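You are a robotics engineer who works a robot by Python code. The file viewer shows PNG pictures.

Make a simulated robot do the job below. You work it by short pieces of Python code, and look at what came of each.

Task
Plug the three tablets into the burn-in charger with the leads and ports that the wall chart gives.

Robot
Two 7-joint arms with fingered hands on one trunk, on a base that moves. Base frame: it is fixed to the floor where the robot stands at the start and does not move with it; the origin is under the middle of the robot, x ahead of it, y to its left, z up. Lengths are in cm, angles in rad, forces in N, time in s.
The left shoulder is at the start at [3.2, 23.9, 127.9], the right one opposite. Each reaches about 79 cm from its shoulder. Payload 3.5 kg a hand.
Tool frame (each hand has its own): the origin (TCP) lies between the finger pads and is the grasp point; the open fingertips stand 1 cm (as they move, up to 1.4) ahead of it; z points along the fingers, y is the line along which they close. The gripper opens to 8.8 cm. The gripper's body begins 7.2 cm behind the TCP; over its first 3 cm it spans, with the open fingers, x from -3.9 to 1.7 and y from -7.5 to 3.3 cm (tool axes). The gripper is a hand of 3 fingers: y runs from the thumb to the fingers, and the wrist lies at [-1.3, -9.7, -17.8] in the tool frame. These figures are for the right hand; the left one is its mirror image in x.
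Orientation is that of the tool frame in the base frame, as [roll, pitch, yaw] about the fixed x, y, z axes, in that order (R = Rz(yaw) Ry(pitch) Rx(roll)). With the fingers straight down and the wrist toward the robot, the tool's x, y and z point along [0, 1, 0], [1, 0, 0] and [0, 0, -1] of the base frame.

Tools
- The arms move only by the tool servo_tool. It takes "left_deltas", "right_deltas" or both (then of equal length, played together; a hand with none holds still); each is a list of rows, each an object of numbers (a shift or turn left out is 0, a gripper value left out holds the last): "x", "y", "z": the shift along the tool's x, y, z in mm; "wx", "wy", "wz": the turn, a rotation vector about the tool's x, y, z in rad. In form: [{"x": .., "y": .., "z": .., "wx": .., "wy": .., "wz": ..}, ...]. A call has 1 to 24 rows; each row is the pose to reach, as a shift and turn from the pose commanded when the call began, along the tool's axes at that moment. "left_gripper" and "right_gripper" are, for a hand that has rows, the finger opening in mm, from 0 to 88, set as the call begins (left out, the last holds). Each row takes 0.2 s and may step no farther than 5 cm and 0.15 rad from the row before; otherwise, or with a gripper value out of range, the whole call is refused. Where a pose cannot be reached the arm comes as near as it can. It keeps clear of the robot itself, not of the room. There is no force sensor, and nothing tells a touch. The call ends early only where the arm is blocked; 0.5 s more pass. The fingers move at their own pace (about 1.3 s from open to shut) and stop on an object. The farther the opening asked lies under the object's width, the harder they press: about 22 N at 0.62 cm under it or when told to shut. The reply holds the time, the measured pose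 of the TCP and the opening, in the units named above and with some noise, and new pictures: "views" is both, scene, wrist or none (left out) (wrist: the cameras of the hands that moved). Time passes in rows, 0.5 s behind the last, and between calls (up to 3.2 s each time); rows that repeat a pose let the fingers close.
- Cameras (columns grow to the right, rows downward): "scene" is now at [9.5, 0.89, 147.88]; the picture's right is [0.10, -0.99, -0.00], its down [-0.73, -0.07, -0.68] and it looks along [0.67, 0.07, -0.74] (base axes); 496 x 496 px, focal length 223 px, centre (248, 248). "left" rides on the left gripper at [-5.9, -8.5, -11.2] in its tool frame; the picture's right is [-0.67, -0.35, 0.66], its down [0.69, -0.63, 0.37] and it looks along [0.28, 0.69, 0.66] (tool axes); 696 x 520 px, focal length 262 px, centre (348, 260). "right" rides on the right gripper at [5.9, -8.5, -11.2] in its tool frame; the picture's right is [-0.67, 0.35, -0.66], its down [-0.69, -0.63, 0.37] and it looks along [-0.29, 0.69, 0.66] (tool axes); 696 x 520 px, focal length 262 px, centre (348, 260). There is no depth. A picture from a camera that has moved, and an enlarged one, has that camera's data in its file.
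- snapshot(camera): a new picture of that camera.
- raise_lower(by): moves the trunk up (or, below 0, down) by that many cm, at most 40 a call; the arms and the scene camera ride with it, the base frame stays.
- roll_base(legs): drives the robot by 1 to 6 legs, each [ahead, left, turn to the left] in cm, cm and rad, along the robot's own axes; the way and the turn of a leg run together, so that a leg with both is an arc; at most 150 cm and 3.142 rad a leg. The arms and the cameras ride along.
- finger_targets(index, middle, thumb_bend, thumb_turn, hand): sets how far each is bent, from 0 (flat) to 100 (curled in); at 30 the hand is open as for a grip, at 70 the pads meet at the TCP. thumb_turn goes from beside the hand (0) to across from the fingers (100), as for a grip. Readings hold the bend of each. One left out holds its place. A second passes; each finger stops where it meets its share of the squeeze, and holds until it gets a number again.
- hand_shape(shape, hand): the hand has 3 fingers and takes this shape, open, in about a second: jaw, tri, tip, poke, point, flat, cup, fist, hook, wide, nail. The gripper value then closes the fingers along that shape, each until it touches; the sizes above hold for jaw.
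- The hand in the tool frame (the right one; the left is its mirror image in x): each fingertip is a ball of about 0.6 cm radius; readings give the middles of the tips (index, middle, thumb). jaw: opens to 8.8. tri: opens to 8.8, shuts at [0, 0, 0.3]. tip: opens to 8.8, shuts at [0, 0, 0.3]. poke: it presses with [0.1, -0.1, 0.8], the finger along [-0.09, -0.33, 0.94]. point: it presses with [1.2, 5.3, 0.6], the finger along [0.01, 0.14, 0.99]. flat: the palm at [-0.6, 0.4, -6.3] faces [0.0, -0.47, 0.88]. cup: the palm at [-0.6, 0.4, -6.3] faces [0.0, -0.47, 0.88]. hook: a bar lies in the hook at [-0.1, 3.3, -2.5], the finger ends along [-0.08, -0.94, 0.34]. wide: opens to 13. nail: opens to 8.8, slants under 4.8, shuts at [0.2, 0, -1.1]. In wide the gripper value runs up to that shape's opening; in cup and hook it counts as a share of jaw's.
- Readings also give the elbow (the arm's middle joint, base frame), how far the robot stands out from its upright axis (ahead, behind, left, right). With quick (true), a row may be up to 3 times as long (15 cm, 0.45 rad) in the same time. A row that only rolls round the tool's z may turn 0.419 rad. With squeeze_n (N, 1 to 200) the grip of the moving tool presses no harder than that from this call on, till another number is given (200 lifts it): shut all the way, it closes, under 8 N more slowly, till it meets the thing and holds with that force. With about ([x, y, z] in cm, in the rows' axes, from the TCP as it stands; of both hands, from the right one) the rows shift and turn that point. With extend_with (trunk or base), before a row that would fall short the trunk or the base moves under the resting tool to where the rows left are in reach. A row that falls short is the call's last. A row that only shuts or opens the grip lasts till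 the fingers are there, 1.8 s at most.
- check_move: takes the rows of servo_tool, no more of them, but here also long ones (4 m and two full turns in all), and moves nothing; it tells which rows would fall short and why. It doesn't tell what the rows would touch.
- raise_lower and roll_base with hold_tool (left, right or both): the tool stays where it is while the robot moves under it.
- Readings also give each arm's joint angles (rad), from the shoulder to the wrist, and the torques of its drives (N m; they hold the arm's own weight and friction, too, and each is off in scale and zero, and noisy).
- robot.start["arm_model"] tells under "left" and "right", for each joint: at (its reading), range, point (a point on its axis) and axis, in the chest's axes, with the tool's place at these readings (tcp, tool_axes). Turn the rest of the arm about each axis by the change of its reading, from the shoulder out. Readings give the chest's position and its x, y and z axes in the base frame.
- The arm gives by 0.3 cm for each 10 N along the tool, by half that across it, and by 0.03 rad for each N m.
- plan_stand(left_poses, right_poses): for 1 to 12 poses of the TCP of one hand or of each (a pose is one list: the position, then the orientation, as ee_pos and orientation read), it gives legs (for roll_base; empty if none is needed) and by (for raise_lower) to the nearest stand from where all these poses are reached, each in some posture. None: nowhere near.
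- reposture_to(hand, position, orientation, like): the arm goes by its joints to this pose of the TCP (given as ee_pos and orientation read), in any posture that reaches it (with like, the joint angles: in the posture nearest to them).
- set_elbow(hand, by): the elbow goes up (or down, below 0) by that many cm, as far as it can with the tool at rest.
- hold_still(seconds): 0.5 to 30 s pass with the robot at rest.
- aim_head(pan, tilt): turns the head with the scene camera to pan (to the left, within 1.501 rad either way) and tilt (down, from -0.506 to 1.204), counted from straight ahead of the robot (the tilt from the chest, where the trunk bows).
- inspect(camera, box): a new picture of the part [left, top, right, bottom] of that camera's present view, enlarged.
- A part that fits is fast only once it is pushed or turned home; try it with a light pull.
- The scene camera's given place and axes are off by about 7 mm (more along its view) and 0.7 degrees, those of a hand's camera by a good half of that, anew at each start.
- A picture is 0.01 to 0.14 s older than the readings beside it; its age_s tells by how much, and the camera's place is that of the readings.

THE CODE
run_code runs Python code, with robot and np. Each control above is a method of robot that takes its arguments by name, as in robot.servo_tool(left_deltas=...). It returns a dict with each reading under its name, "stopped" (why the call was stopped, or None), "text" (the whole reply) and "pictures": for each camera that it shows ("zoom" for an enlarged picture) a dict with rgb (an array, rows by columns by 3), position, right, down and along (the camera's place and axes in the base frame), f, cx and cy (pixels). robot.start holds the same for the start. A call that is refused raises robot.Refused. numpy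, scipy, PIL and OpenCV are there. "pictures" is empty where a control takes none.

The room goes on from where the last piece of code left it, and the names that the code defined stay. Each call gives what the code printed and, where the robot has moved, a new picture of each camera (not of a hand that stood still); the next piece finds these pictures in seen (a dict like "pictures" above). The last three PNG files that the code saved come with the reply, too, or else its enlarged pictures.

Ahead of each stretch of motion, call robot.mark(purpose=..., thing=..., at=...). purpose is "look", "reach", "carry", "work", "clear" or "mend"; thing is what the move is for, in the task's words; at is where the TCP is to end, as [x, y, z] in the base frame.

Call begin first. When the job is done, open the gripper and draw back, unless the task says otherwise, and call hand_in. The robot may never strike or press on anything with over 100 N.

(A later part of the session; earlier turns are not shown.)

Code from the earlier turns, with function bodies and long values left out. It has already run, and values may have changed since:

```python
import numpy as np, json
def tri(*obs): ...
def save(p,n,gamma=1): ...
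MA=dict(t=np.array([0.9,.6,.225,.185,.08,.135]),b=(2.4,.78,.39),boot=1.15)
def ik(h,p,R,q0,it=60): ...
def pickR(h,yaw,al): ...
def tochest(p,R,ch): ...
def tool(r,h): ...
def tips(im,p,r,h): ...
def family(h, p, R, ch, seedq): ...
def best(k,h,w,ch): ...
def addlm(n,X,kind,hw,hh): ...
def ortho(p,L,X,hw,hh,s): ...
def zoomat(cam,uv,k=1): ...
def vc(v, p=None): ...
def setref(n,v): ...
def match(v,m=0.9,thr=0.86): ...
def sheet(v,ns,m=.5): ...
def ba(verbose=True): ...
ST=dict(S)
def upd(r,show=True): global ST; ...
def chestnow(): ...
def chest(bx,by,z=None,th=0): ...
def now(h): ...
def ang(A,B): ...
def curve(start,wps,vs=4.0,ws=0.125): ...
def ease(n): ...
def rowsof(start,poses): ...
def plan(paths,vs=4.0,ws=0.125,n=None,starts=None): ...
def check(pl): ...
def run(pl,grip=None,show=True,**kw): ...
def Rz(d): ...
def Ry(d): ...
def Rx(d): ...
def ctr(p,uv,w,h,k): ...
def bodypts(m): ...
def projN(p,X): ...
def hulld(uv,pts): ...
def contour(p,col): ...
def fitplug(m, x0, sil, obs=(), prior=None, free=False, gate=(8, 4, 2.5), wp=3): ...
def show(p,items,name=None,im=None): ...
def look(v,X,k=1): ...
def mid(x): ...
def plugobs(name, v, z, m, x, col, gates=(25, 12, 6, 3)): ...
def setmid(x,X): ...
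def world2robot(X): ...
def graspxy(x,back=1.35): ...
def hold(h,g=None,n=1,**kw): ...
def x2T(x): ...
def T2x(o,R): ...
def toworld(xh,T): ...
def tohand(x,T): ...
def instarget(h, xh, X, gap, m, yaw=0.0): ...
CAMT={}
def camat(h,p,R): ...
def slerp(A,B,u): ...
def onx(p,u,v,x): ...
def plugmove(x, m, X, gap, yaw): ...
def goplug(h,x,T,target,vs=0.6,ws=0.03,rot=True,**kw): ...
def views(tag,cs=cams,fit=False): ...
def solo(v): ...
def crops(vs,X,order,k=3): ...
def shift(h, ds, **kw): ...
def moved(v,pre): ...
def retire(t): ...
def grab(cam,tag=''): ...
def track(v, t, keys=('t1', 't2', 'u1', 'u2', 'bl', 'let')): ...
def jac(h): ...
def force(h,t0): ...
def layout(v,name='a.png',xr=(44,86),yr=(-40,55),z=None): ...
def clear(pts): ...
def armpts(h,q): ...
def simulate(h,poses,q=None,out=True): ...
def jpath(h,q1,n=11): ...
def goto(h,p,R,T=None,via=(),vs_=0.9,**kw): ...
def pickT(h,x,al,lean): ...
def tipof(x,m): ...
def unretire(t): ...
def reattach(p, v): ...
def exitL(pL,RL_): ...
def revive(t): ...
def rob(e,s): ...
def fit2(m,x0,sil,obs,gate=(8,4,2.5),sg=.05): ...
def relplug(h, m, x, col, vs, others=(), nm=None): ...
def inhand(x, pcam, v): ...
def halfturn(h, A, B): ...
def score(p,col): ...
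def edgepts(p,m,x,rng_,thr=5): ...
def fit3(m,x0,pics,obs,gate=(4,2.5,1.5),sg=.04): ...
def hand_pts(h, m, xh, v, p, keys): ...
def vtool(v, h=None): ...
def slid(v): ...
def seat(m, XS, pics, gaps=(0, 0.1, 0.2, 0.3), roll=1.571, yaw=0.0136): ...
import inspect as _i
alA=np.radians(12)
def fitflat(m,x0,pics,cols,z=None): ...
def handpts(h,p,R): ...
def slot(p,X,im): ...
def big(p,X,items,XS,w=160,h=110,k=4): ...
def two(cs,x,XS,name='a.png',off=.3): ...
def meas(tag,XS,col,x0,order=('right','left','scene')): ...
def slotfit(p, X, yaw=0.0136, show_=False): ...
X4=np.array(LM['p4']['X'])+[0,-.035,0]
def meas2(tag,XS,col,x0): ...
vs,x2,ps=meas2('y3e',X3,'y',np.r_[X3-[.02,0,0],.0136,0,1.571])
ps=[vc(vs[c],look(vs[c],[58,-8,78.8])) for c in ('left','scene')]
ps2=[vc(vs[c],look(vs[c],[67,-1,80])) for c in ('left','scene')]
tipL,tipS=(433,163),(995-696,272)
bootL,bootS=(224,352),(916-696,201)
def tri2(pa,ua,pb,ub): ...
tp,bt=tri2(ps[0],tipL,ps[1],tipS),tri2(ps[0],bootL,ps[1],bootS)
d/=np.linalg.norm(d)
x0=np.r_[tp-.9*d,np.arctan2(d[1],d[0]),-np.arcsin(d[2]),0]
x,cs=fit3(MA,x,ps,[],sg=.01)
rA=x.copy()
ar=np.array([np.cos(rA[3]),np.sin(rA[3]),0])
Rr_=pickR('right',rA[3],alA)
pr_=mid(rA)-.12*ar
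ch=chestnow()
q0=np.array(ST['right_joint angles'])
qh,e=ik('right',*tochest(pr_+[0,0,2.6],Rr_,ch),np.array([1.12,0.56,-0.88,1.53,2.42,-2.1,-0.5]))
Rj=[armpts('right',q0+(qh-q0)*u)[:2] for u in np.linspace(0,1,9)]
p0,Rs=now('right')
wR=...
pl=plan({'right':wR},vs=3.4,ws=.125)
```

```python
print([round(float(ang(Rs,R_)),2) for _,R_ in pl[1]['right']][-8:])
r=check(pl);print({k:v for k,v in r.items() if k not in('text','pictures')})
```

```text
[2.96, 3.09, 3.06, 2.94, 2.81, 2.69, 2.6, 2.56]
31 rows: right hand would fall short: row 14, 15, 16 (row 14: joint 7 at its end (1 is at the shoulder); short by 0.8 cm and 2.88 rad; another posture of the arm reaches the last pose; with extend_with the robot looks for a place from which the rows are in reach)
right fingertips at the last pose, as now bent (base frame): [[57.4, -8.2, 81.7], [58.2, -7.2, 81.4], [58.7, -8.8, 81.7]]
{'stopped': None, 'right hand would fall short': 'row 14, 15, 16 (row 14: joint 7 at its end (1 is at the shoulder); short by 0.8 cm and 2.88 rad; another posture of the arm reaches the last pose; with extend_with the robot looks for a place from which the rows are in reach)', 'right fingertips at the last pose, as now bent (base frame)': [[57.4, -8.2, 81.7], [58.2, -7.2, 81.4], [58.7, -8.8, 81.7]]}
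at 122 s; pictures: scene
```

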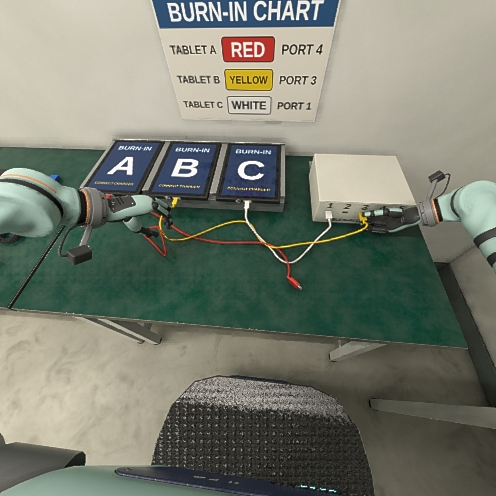

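```python
def check2(pl):
    st,ps=pl;a={}
    for h in ps:
        n=len(ps[h]);k=max(1,int(np.ceil(n/24)));ii=sorted(set(range(n-1,-1,-k)))
        rows=rowsof(st[h],[ps[h][i] for i in ii]);prev=np.zeros(3)
        for r_ in rows:
            w=np.array([r_['wx'],r_['wy'],r_['wz']]);n_=np.linalg.norm(w)
            if n_>1e-6:
                w2=w*(1-2*np.pi/n_)
                if np.linalg.norm(w2-prev)<np.linalg.norm(w-prev): w=w2
            r_['wx'],r_['wy'],r_['wz']=map(float,w);prev=w
        a[h+'_deltas']=rows
    r=robot.check_move(**a);print(r['text']);return r
r=check2(pl)
pl2=plan({'right':wR+[(pr_,Rr_)]},vs=3.4,ws=.125);r=check2(pl2)
```

```text
every row is in reach
right fingertips at the last pose, as now bent (base frame): [[57.4, -8.2, 81.7], [58.2, -7.2, 81.4], [58.7, -8.8, 81.7]]
every row is in reach
right fingertips at the last pose, as now bent (base frame): [[57.4, -8.2, 79.1], [58.2, -7.2, 78.8], [58.7, -8.8, 79.1]]
at 122 s; pictures: scene
```

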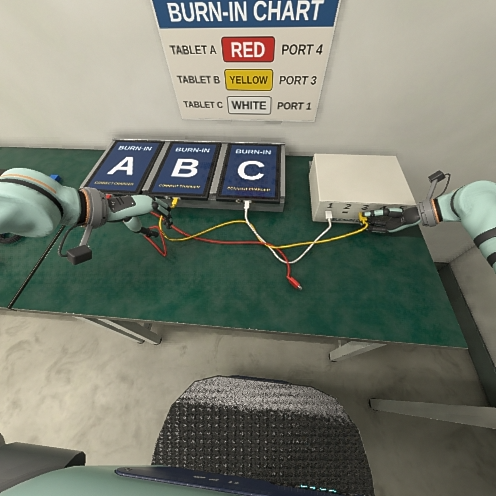

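```python
robot.mark(purpose='clear',thing='yellow lead, plug in port 3',at=[float(a) for a in p0+[-.6,-3,.1]])
hold('right',18)
p0,Rs=now('right')
wR[0]=(p0+[-.6,-3,.1],Rs)
pl=plan({'right':wR},vs=3.4,ws=.125)
robot.mark(purpose='reach',thing='red lead, big plug',at=[float(a) for a in pr_])
r=run(pl)
vs=views('rAh')
T=relplug('right',MA,rA,'r',vs,others=('left','scene'),nm='rAh');print(T[0],now('right')[0])
```

```text
t 123.4 stopped None
left [61.97, 20.93, 91.92] [2.938, 0.003, 0.793] gap 1.76 q [1.548, 1.78, -1.574, 2.321, 1.522, -0.403, 0.323] elb [33.5, 49.44, 117.86]
right [76.9, -26.31, 82.73] [-1.619, 0.035, -0.168] gap 1.72 q [0.815, 0.86, -0.396, 1.155, 2.3, -1.616, 2.304] elb [43.8, -45.45, 94.59]
t 130.3 stopped None
left [62.02, 21.09, 91.97] [2.938, 0.003, 0.793] gap 1.76 q [1.543, 1.775, -1.578, 2.318, 1.513, -0.4, 0.326] elb [33.68, 49.26, 118.19]
right [58.46, -8.13, 81.95] [-3.141, -0.214, -2.334] gap 1.75 q [1.04, 0.447, -0.684, 1.536, 2.512, -2.412, -0.232] elb [50.44, -32.52, 92.85]
matches {'scene': 19, 'left': 15, 'right': 0}
(array([ -6.1, -16. ]), 299, np.float64(1.09))
plug front in hand [ 0.859 -0.077  3.482] mid [-0.41  -0.071  3.203]
[58.533 -8.2   81.999] [58.46 -8.13 81.95]
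at 130 s; pictures: scene, right, a.png
```

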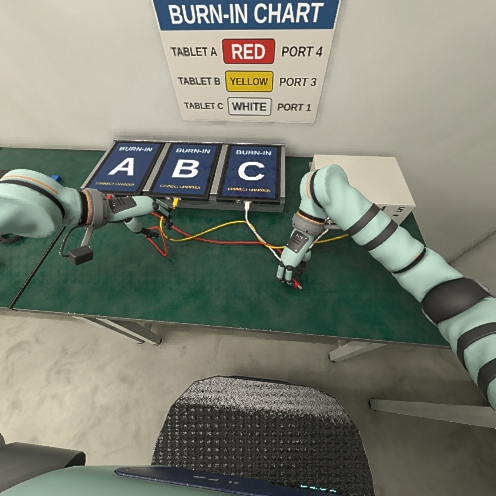

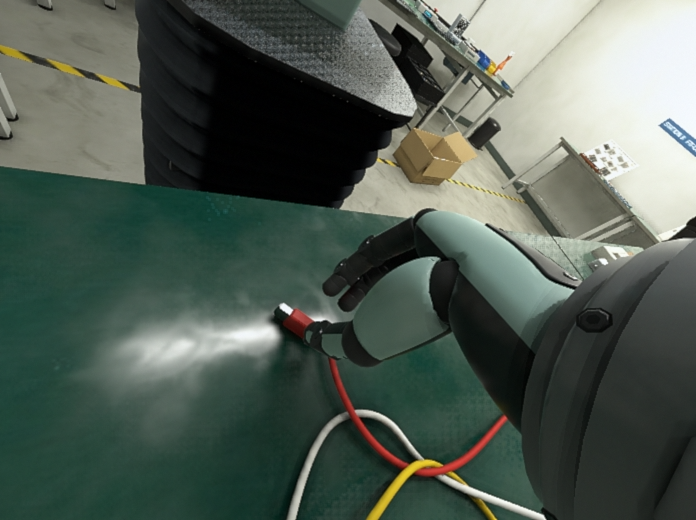

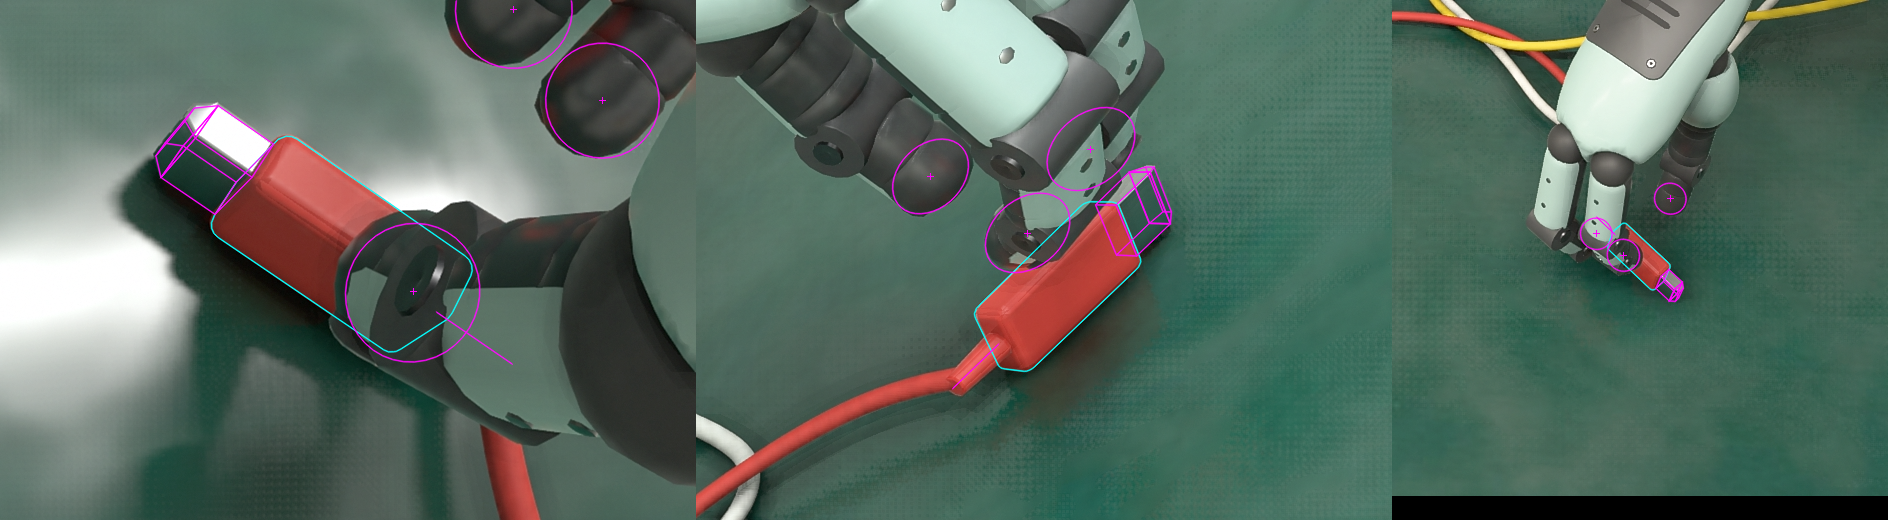

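```python
pr_[2]=79.33
Tm=((T[0]+pr_*[1,1,0]+[0,0,82.0])/2,T[1]);print(Tm[0],pr_)
r=goto('right',pr_,Rr_,T=Tm,via=[(pr_+[0,0,1.2],Rr_)])
vs=views('rAg')
T=relplug('right',MA,rA,'r',vs,others=('left','scene'),nm='rAg');print(T[0],now('right')[0])
```

```text
[58.503 -8.283 82.   ] [58.473 -8.366 79.33 ]
t 131.4 stopped None
left [62.02, 21.08, 91.98] [2.938, 0.003, 0.793] gap 1.76 q [1.545, 1.775, -1.578, 2.318, 1.513, -0.4, 0.326] elb [33.68, 49.26, 118.19]
right [58.47, -8.36, 79.34] [3.139, -0.203, -2.324] gap 1.75 q [0.988, 0.415, -0.668, 1.501, 2.438, -2.416, -0.3] elb [49.17, -32.13, 91.42]
matches {'scene': 21, 'left': 14, 'right': 0}
(array([-14.7, -11.9]), 406, np.float64(1.16))
plug front in hand [1.365 0.099 0.952] mid [0.093 0.095 0.686]
[58.618 -8.351 79.435] [58.47 -8.36 79.34]
at 131 s; pictures: scene, right, a.png
```

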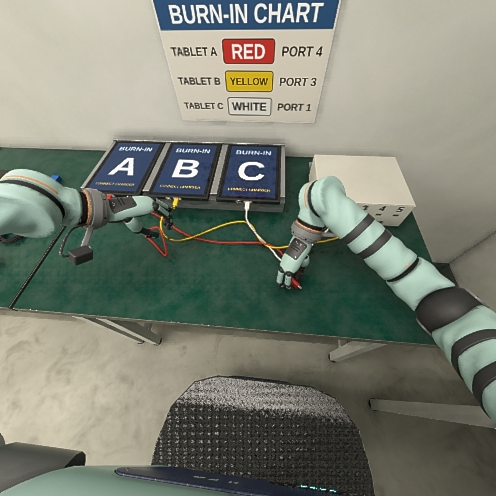

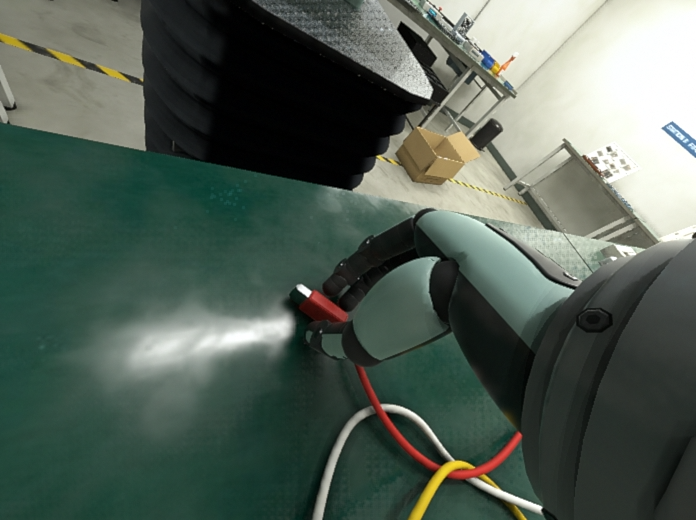

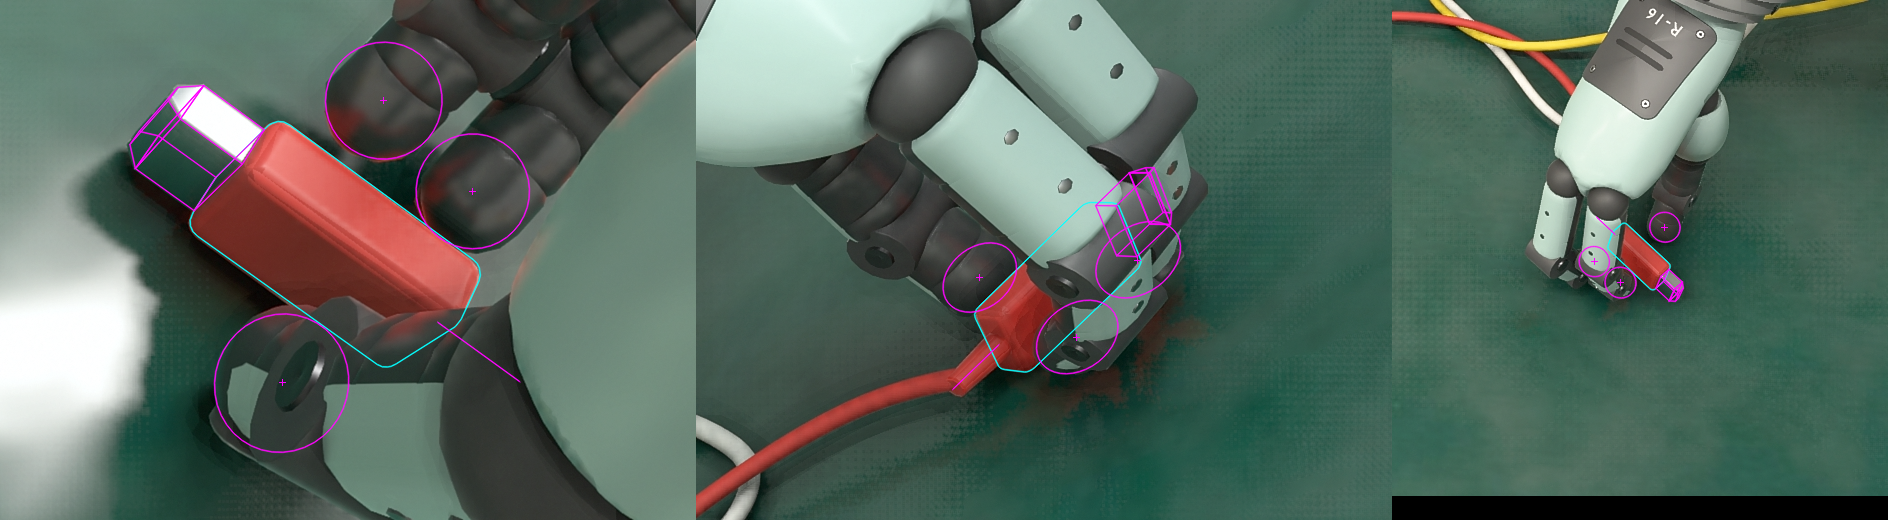

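```python
r=shift('right',[(-.04,-.02,-.1),(-.04,-.02,-.1),(-.04,-.02,-.1)],right_gripper=0)
vs=views('rAc')
ps=[vc(vs[c],look(vs[c],mid(rA))) for c in ('right','left','scene')]
x0=rA.copy();x0[2]+=.08
x,cs=fit2(MA,x0,[(p,'r') for p in ps],[],gate=(20,14,8,4,2.5),sg=.08)
x,cs=fit3(MA,x,ps,[],sg=.08)
xhR=inhand(x,cs[0],vs['right']);print(x,xhR)
save(np.hstack([np.pad(show(p,[(MA,x)]),((0,520-p['rgb'].shape[0]),(0,0),(0,0))) for p in cs]),'a.png',1)
```

```text
t 132.5 stopped None
left [62.04, 21.08, 91.97] [2.938, 0.003, 0.793] gap 1.76 q [1.545, 1.775, -1.578, 2.318, 1.513, -0.4, 0.326] elb [33.68, 49.26, 118.19]
right [58.25, -8.52, 79.25] [3.141, -0.203, -2.325] gap 0.29 q [0.983, 0.415, -0.668, 1.504, 2.433, -2.416, -0.302] elb [48.92, -32.29, 91.07]
matches {'scene': 22, 'left': 14, 'right': 0}
n [298, 101, 70] rms [0.83, 0.76, 1.17] pts [] shift [ 0.05  0.02 -0.01 -0.01 -0.02  0.03 -0.04  0.   -0.02]
n [137, 69, 52] rms [0.54, 0.71, 0.82] pts [] shift [ 0.04  0.03 -0.    0.   -0.01  0.02 -0.04 -0.02 -0.02]
[57.528 -9.345 78.783 -2.338  0.025  0.027] [ 1.242 -0.04   0.647  0.013 -0.23  -3.116]
at 132 s; pictures: scene, right, a.png
```

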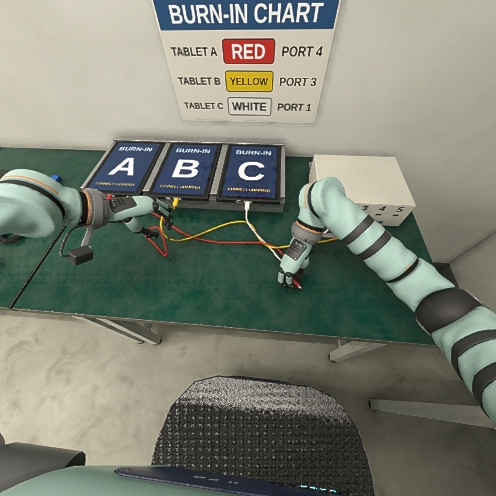

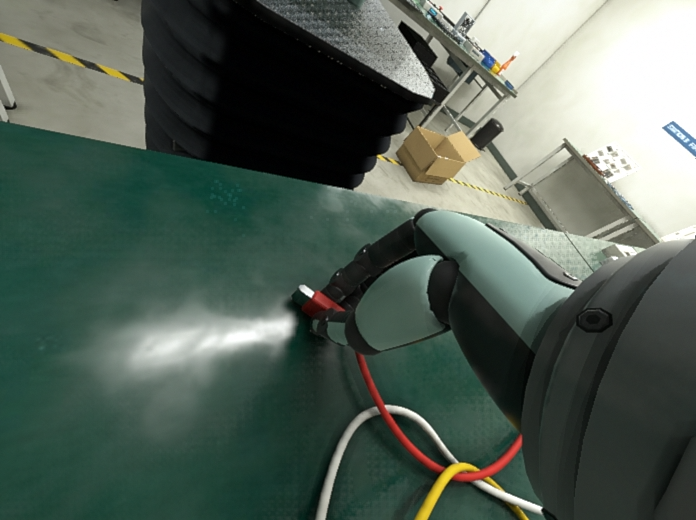

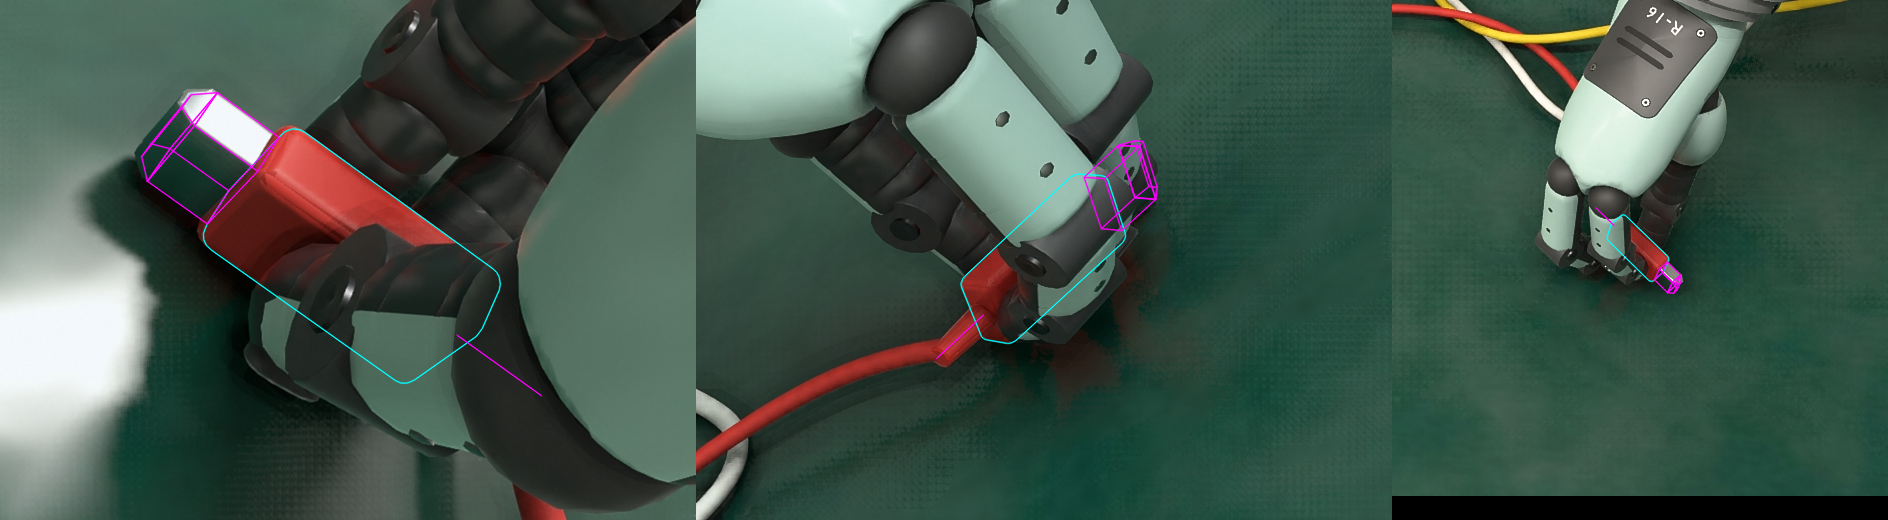

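```python
xhR=np.array([1.30,0.0,0.655,-0.01,-0.205,-3.10])
P4,R4=instarget('right',xhR,X4,1.3,MA,0.0136);print(P4)
ch=chestnow();q0=np.array(ST['right_joint angles']);q4,e=ik('right',*tochest(P4,R4,ch),np.array([.75,.9,-.35,1.2,2.3,-1.6,2.3]));print(q4,e)
Rj=[armpts('right',q0+(q4-q0)*u)[1] for u in np.linspace(0,1,9)]
p0,Rs=now('right')
wR=[(p0+[0,0,2.5],Rs),(p0+[.6,-2,7.5],Rj[1]),([61.5,-17,91],Rj[3]),([65,-25,91],Rj[5]),([69.5,-30.3,86.5],Rj[7]),(P4+[-1.8,0,.3],R4),(P4,R4)]
pl=plan({'right':wR},vs=2.4,ws=.125);print(len(pl[1]['right']))
res=simulate('right',pl[1]['right'])
for p_,R_ in pl[1]['right'][::2]: print(p_.round(1),'axis',(R_@[.978,0,.208]).round(2),'cam',(p_+R_@CAMT['right'][0]).round(1),'wrist',(p_+R_@[-1.3,-9.7,-17.8]).round(1))
r=check2(pl)
```

```text
[ 74.844 -30.744  82.698]
[ 0.717  0.918 -0.32   1.171  2.337 -1.633  2.231] 3.607601866567241e-05
31
  [ 1.01  0.43 -0.68  1.52  2.47 -2.41 -0.28] [ 50. -32.  92.] clear 13.9 err 0.000
  [ 1.1   0.55 -0.7   1.54  2.58 -2.29 -0.01] [ 51. -35.  95.] clear 17.4 err 0.000
  [ 1.13  0.67 -0.72  1.52  2.64 -2.17  0.24] [ 51. -38.  98.] clear 19.8 err 0.000
  [ 1.15  0.8  -0.75  1.5   2.7  -2.07  0.48] [ 51. -41. 100.] clear 22.0 err 0.000
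  [ 1.13  0.93 -0.78  1.47  2.73 -1.97  0.69] [ 49. -44. 101.] clear 23.4 err 0.000
  [ 1.09  1.04 -0.81  1.42  2.78 -1.88  0.89] [ 47. -47. 103.] clear 24.0 err 0.000
  [ 1.06  1.16 -0.85  1.39  2.81 -1.78  1.11] [ 45. -49. 104.] clear 23.8 err 0.000
  [ 1.01  1.23 -0.88  1.35  2.84 -1.66  1.31] [ 43. -51. 105.] clear 22.0 err 0.000
  [ 0.96  1.27 -0.93  1.32  2.83 -1.5   1.52] [ 42. -51. 105.] clear 19.4 err 0.000
  [ 0.93  1.27 -0.99  1.32  2.79 -1.29  1.76] [ 41. -52. 104.] clear 16.4 err 0.000
  [ 0.98  1.19 -1.04  1.19  2.78 -1.25  1.88] [ 43. -50. 103.] clear 15.0 err 0.000
  [ 0.98  1.19 -1.04  1.19  2.78 -1.25  1.88] [ 43. -50. 103.] clear 15.0 err 0.000
[58.2 -8.5 80.6] axis [-0.68 -0.73 -0.01] cam [ 62.1 -16.9  92.8] wrist [ 68.7 -11.6  97.7]
[58.4 -9.  84.1] axis [-0.79 -0.6   0.09] cam [ 61.7 -17.1  96.7] wrist [ 69.4 -12.7 100.8]
[ 58.8 -10.4  86.6] axis [-0.89 -0.39  0.22] cam [ 61.5 -18.   99.6] wrist [ 70.4 -15.2 102.5]
[ 59.3 -11.9  88.3] axis [-0.92 -0.15  0.36] cam [ 61.9 -19.  101.6] wrist [ 71.6 -18.1 103.3]
[ 60.1 -13.7  89.8] axis [-0.88  0.09  0.47] cam [ 62.8 -20.2 103.4] wrist [ 72.5 -21.4 103.9]
[ 60.9 -15.7  90.8] axis [-0.77  0.32  0.55] cam [ 63.9 -21.6 104.6] wrist [ 73.  -25.  104.2]
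[ 61.8 -17.7  91. ] axis [-0.6   0.53  0.61] cam [ 65.2 -23.3 104.9] wrist [ 73.3 -28.7 103.6]
[ 62.7 -20.1  91. ] axis [-0.37  0.67  0.64] cam [ 66.9 -25.6 104.7] wrist [ 73.3 -32.8 102.8]
[ 63.7 -22.5  91. ] axis [-0.12  0.77  0.63] cam [ 68.6 -28.3 104.4] wrist [ 72.9 -36.8 102.2]
[ 64.8 -24.7  91. ] axis [0.15 0.8  0.58] cam [ 70.3 -30.8 104. ] wrist [ 72.3 -40.2 101.9]
[ 66.  -26.7  90.5] axis [0.41 0.75 0.52] cam [ 71.9 -33.7 102.8] wrist [ 71.4 -43.3 100.9]
[ 67.2 -28.5  89.2] axis [0.64 0.64 0.42] cam [ 73.3 -36.7 100.7] wrist [ 70.4 -45.9  99.2]
[ 68.7 -29.9  87.4] axis [0.82 0.49 0.3 ] cam [ 74.4 -39.2  98.2] wrist [ 69.4 -47.6  97.5]
[ 70.3 -30.5  85.5] axis [0.94 0.29 0.16] cam [ 75.4 -40.9  95.5] wrist [ 68.6 -48.   95.7]
[ 72.5 -30.7  83.3] axis [1.   0.06 0.02] cam [ 76.5 -42.4  92.4] wrist [ 68.3 -47.7  93.6]
[ 74.8 -30.7  82.7] axis [ 1.    0.02 -0.01] cam [ 78.6 -42.6  91.7] wrist [ 70.3 -47.6  93.1]
every row is in reach
right fingertips at the last pose, as now bent (base frame): [[75.4, -30.5, 82.0], [74.0, -30.2, 82.0], [75.0, -30.4, 83.5]]
at 132 s; pictures: scene
```

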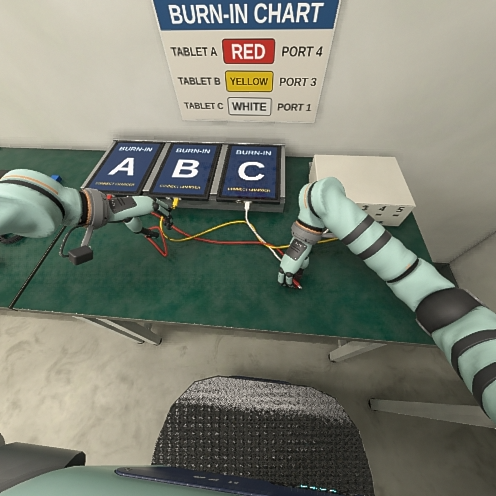

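```python
robot.mark(purpose='carry',thing='red lead, big plug to port 4',at=[float(a) for a in P4])
PL=pl[1]['right']
r=run((pl[0],{'right':PL[:17]}))
```

```text
t 136.9 stopped None
left [62.03, 21.0, 92.0] [2.938, 0.003, 0.793] gap 1.76 q [1.546, 1.778, -1.576, 2.32, 1.517, -0.401, 0.325] elb [33.91, 49.25, 118.07]
right [63.83, -22.5, 91.04] [-2.114, -0.799, 1.492] gap 0.2 q [1.093, 1.098, -0.836, 1.424, 2.791, -1.829, 0.96] elb [46.5, -47.97, 103.41]
at 137 s; pictures: scene, right
```

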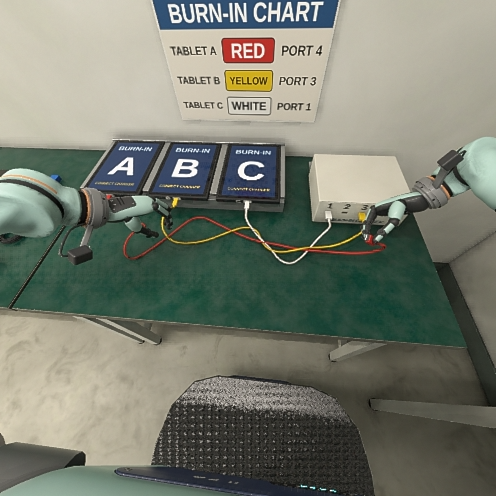

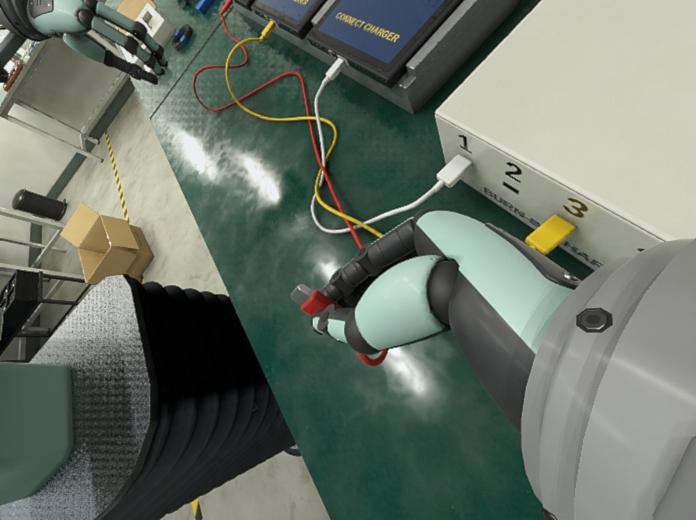

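```python
r=run(({'right':PL[16]},{'right':PL[17:]}))
vs=views('r4a')
T=vtool(vs['right']);x=toworld(xhR,T);print(x,T[0],now('right')[0],P4)
ps=[vc(vs[c],look(vs[c],mid(x) if c=='right' else x[:3])) for c in ('right','left','scene')]
x2,cs=fit2(MA,x,[(p,'r') for p in ps],[],gate=(14,8,4,2.5))
x2,cs=fit3(MA,x2,ps,[])
print(x2,inhand(x2,cs[0],vs['right']),'tip-socket',tipof(x2,MA)-X4)
two(cs[1:],x2,X4);save(show(cs[0],[(MA,x2)]),'b.png')
x3,cs3=fit3(MA,x2,ps[1:],[],sg=.01);print(x3,tipof(x3,MA)-X4)
```

```text
t 140.2 stopped None
left [62.0, 21.0, 92.03] [2.938, 0.003, 0.793] gap 1.76 q [1.545, 1.777, -1.576, 2.318, 1.515, -0.401, 0.326] elb [33.91, 49.25, 118.07]
right [75.15, -30.77, 82.74] [-1.612, 0.006, -0.189] gap 0.17 q [0.864, 1.122, -0.773, 1.196, 2.613, -1.356, 2.025] elb [42.06, -49.55, 100.51]
matches {'scene': 25, 'left': 15, 'right': 0}
[ 76.387 -30.305  82.784   0.014   0.003   1.571] [ 74.987 -30.701  82.817] [ 75.15 -30.77  82.74] [ 74.844 -30.744  82.698]
n [265, 147, 137] rms [0.92, 0.73, 0.87] pts [] shift [ 0.02  0.    0.01 -0.01 -0.   -0.   -0.    0.   -0.01]
n [141, 70, 71] rms [0.65, 0.56, 0.65] pts [] shift [ 0.01 -0.   -0.   -0.01 -0.    0.    0.    0.01 -0.  ]
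[ 76.377 -30.136  82.673   0.018   0.006   1.595] [ 1.252  0.103  0.826 -0.007 -0.209 -3.076] tip-socket [-1.167  0.199 -0.002]
n [74, 74] rms [0.73, 0.72] pts [] shift [-0. -0. -0.  0.  0.  0.]
[ 76.398 -30.172  82.637   0.005   0.022   1.613] [-1.147  0.151 -0.053]
at 140 s; pictures: scene, right, a.png, b.png
```

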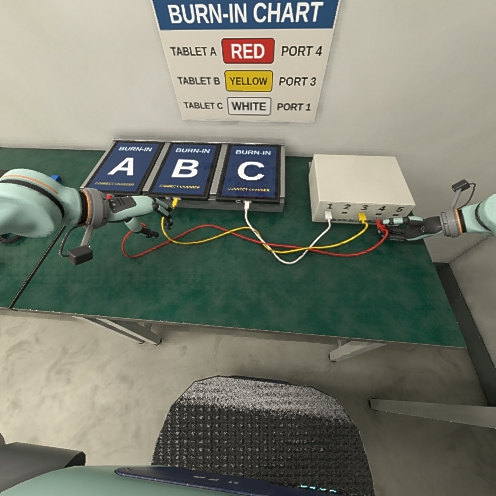

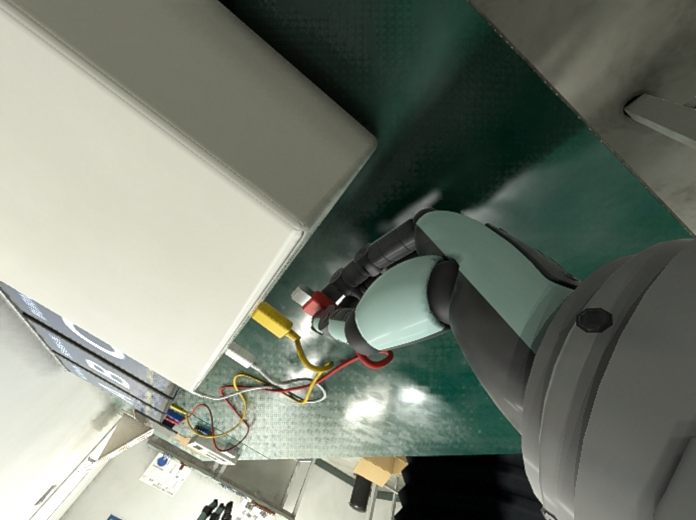

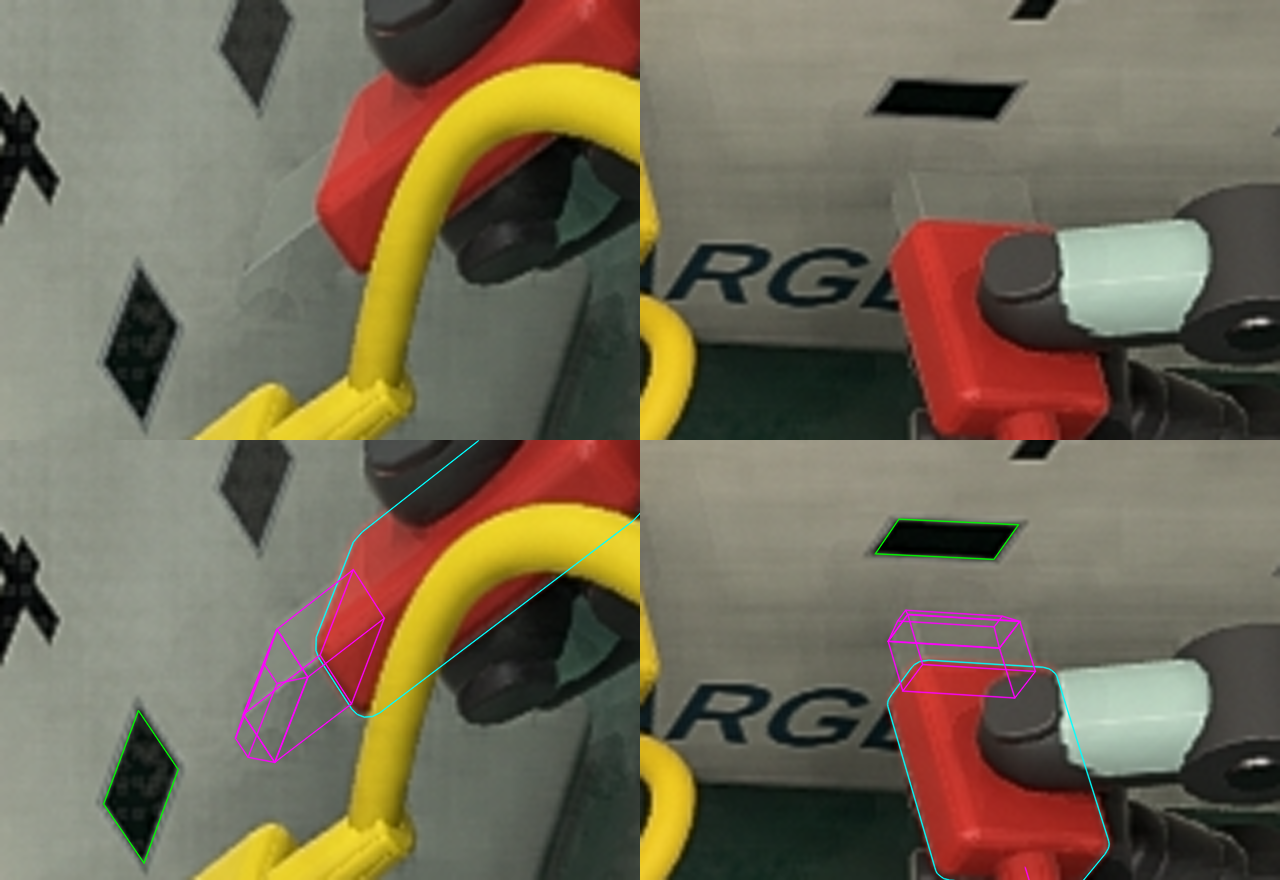

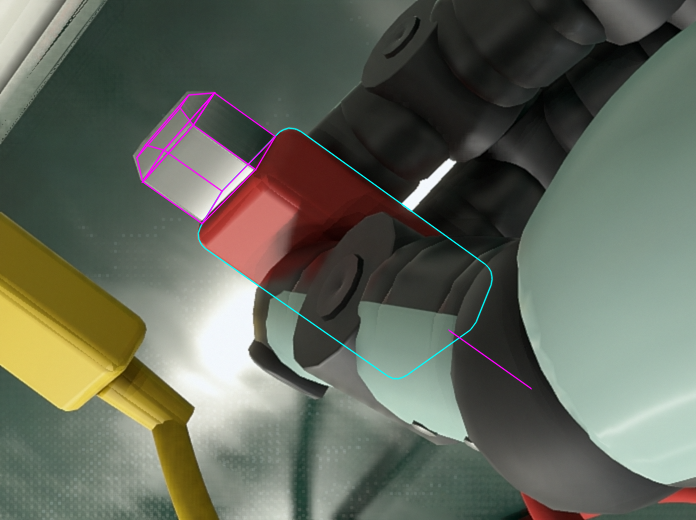

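```python
xm=(x2+x3)/2;xm[5]=1.59;xm[4]=.008
r=goplug('right',xm,T,plugmove(xm,MA,X4,0.25,0.0136))
t0=np.array(ST['right_joint torques'])
vs,x2,ps=meas2('r4b',X4,'r',np.r_[X4-[1.15,0,0],.0136,0,1.571])
```

```text
tcp shift [ 0.907 -0.181  0.014] turn [-0.019 -0.008  0.002]
t 141.0 stopped None
left [62.02, 21.0, 92.01] [2.938, 0.003, 0.793] gap 1.76 q [1.545, 1.777, -1.576, 2.318, 1.515, -0.401, 0.325] elb [33.83, 49.36, 118.25]
right [75.94, -30.81, 82.57] [-1.628, -0.005, -0.189] gap 0.16 q [0.894, 1.101, -0.782, 1.148, 2.601, -1.375, 2.021] elb [43.31, -49.36, 100.29]
matches {'scene': 25, 'left': 13}
n [153, 126] rms [0.76, 0.76] pts [] shift [-0. -0. -0.  0.  0.  0.]
n [69, 69] rms [0.63, 0.66] pts [] shift [-0. -0. -0.  0.  0.  0.]
plug [ 77.289 -30.247  82.622   0.024   0.016   1.604] tip-socket [-0.256  0.094 -0.062] front-socket [-1.155  0.072 -0.047]
at 141 s; pictures: scene, right, a.png
```

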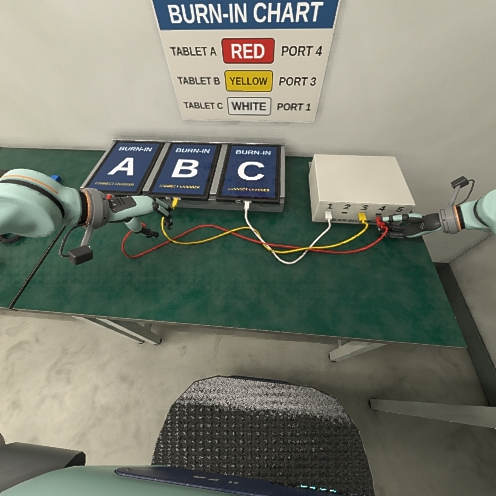

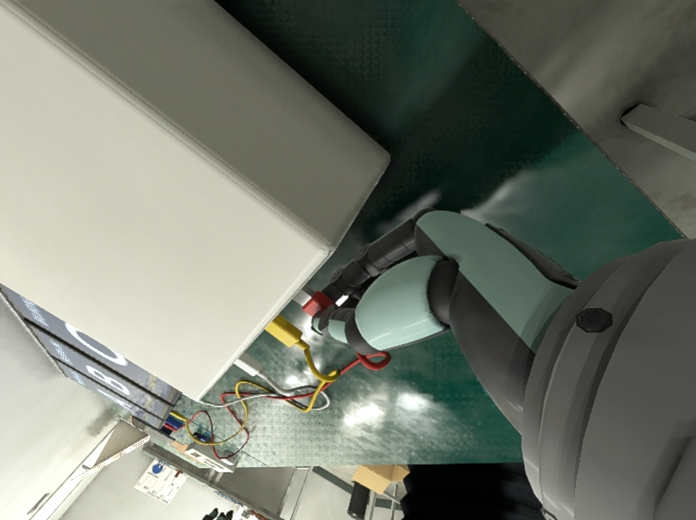

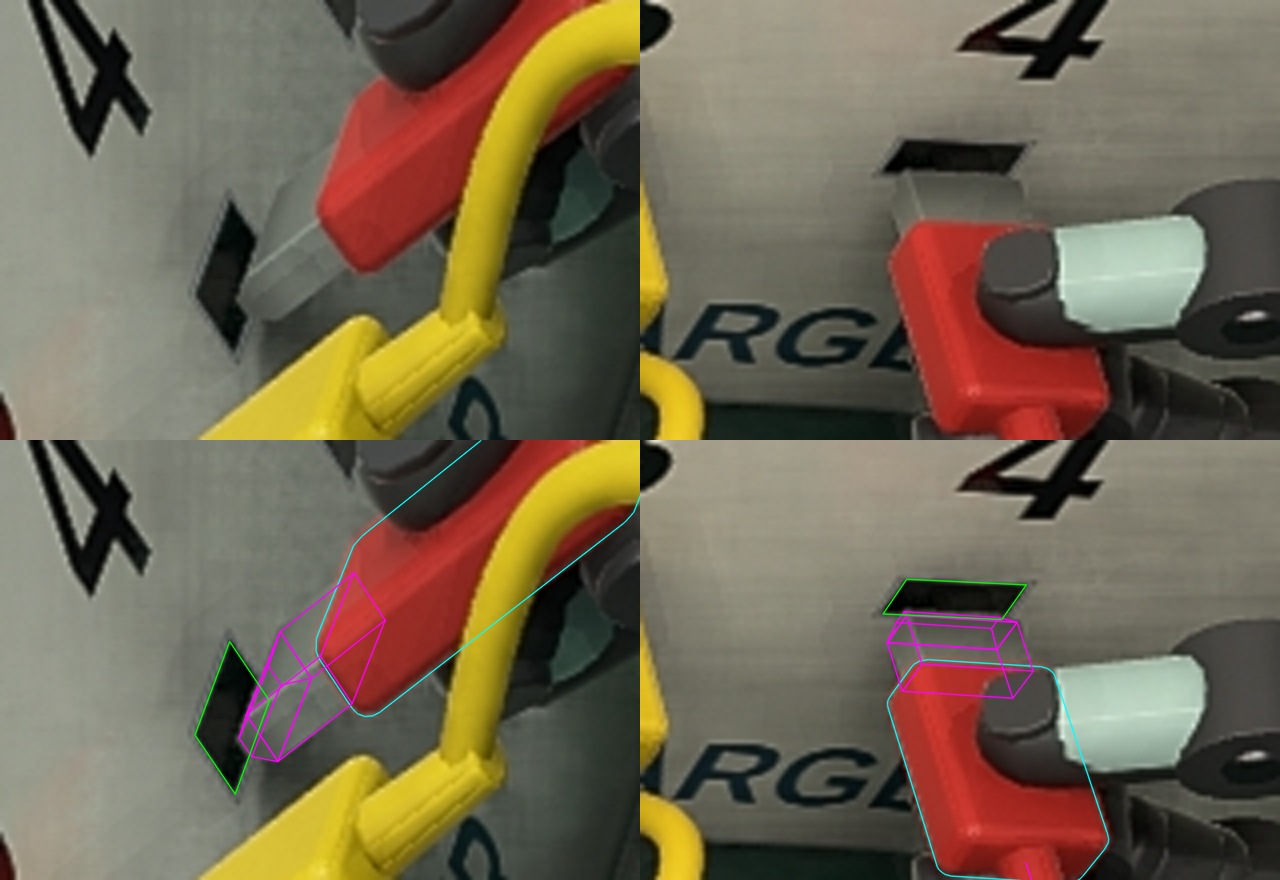

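```python
robot.mark(purpose='work',thing='red lead, press big plug into port 4',at=[float(a) for a in P4+[2.2,0,0]])
r=shift('right',[(.02,-.07,.09),(.15,-.07,.1),(.38,-.07,.11),(.65,-.065,.13),(.9,-.06,.15)])
print('force',force('right',t0))
vs,x2,ps=meas2('r4c',X4,'r',np.r_[X4-[.5,0,0],.0136,0,1.571])
```

```text
t 142.6 stopped None
left [61.95, 20.98, 92.06] [2.938, 0.001, 0.794] gap 1.76 q [1.548, 1.778, -1.574, 2.32, 1.524, -0.405, 0.321] elb [33.66, 49.28, 117.94]
right [76.61, -30.88, 82.85] [-1.628, -0.004, -0.188] gap 0.19 q [0.906, 1.068, -0.744, 1.1, 2.578, -1.426, 2.044] elb [43.83, -48.61, 99.89]
force [ 9.6  1.3 -1.1]
matches {'scene': 24, 'left': 14}
n [142, 125] rms [0.73, 0.79] pts [] shift [-0. -0. -0.  0.  0.  0.]
n [72, 71] rms [0.62, 0.59] pts [] shift [-0. -0. -0.  0.  0.  0.]
plug [ 77.884 -30.33   82.699   0.069   0.031   1.574] tip-socket [0.338 0.052 0.001] front-socket [-0.56  -0.011  0.029]
at 143 s; pictures: scene, right, a.png
```

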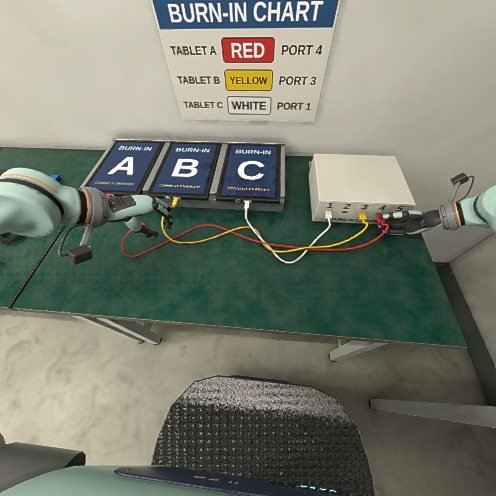

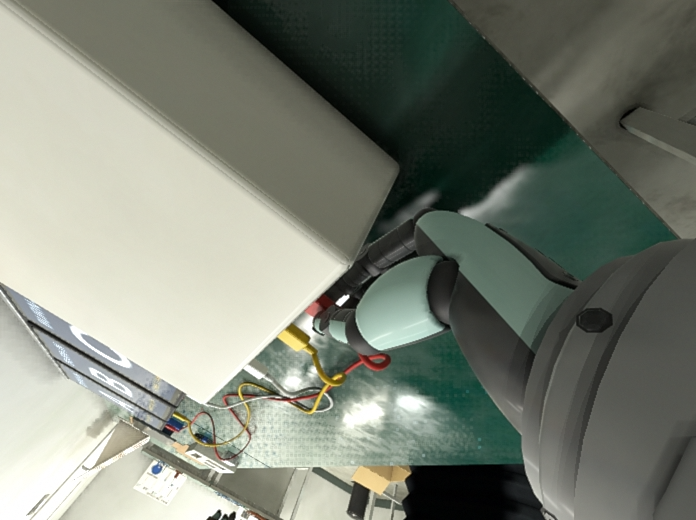

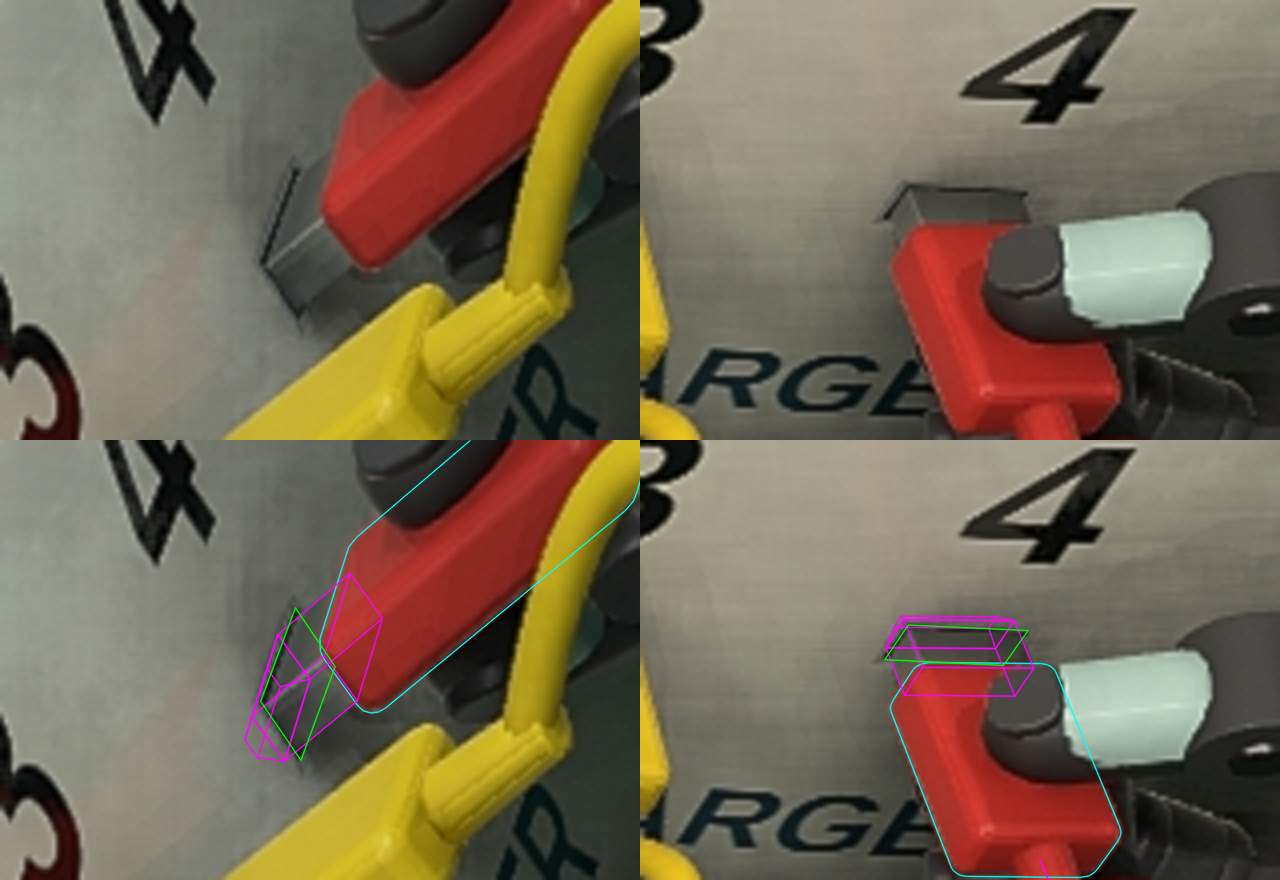

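```python
r=shift('right',[(.2,.06,.01),(.45,.1,.03),(.75,.12,.06),(1.0,.14,.08)])
print('force',force('right',t0))
vs,x2,ps=meas2('r4d',X4,'r',np.r_[X4-[.05,0,0],.0136,0,1.571])
xs=seat(MA,X4,ps)
```

```text
t 143.9 stopped None
left [61.97, 20.99, 92.12] [2.938, 0.001, 0.794] gap 1.76 q [1.548, 1.777, -1.576, 2.318, 1.524, -0.405, 0.321] elb [33.66, 49.28, 117.94]
right [77.37, -30.8, 82.83] [-1.631, -0.003, -0.185] gap 0.18 q [0.937, 1.038, -0.75, 1.04, 2.58, -1.457, 2.042] elb [44.71, -47.82, 99.59]
force [16.3  1.1  1.8]
matches {'scene': 24, 'left': 14}
n [150, 136] rms [0.57, 0.78] pts [] shift [-0. -0. -0.  0.  0.  0.]
n [77, 70] rms [0.58, 0.73] pts [] shift [ 0.  0.  0. -0. -0. -0.]
plug [ 78.449 -30.263  82.678   0.049  -0.023   1.569] tip-socket [0.904 0.1   0.03 ] front-socket [0.005 0.056 0.009]
gap -0.016 [ 0.011 -0.014  0.011 -0.005 -0.006] 141 0.113 [np.float64(-0.02), np.float64(-0.02), np.float64(-0.02), np.float64(0.12)]
at 144 s; pictures: scene, right, a.png
```

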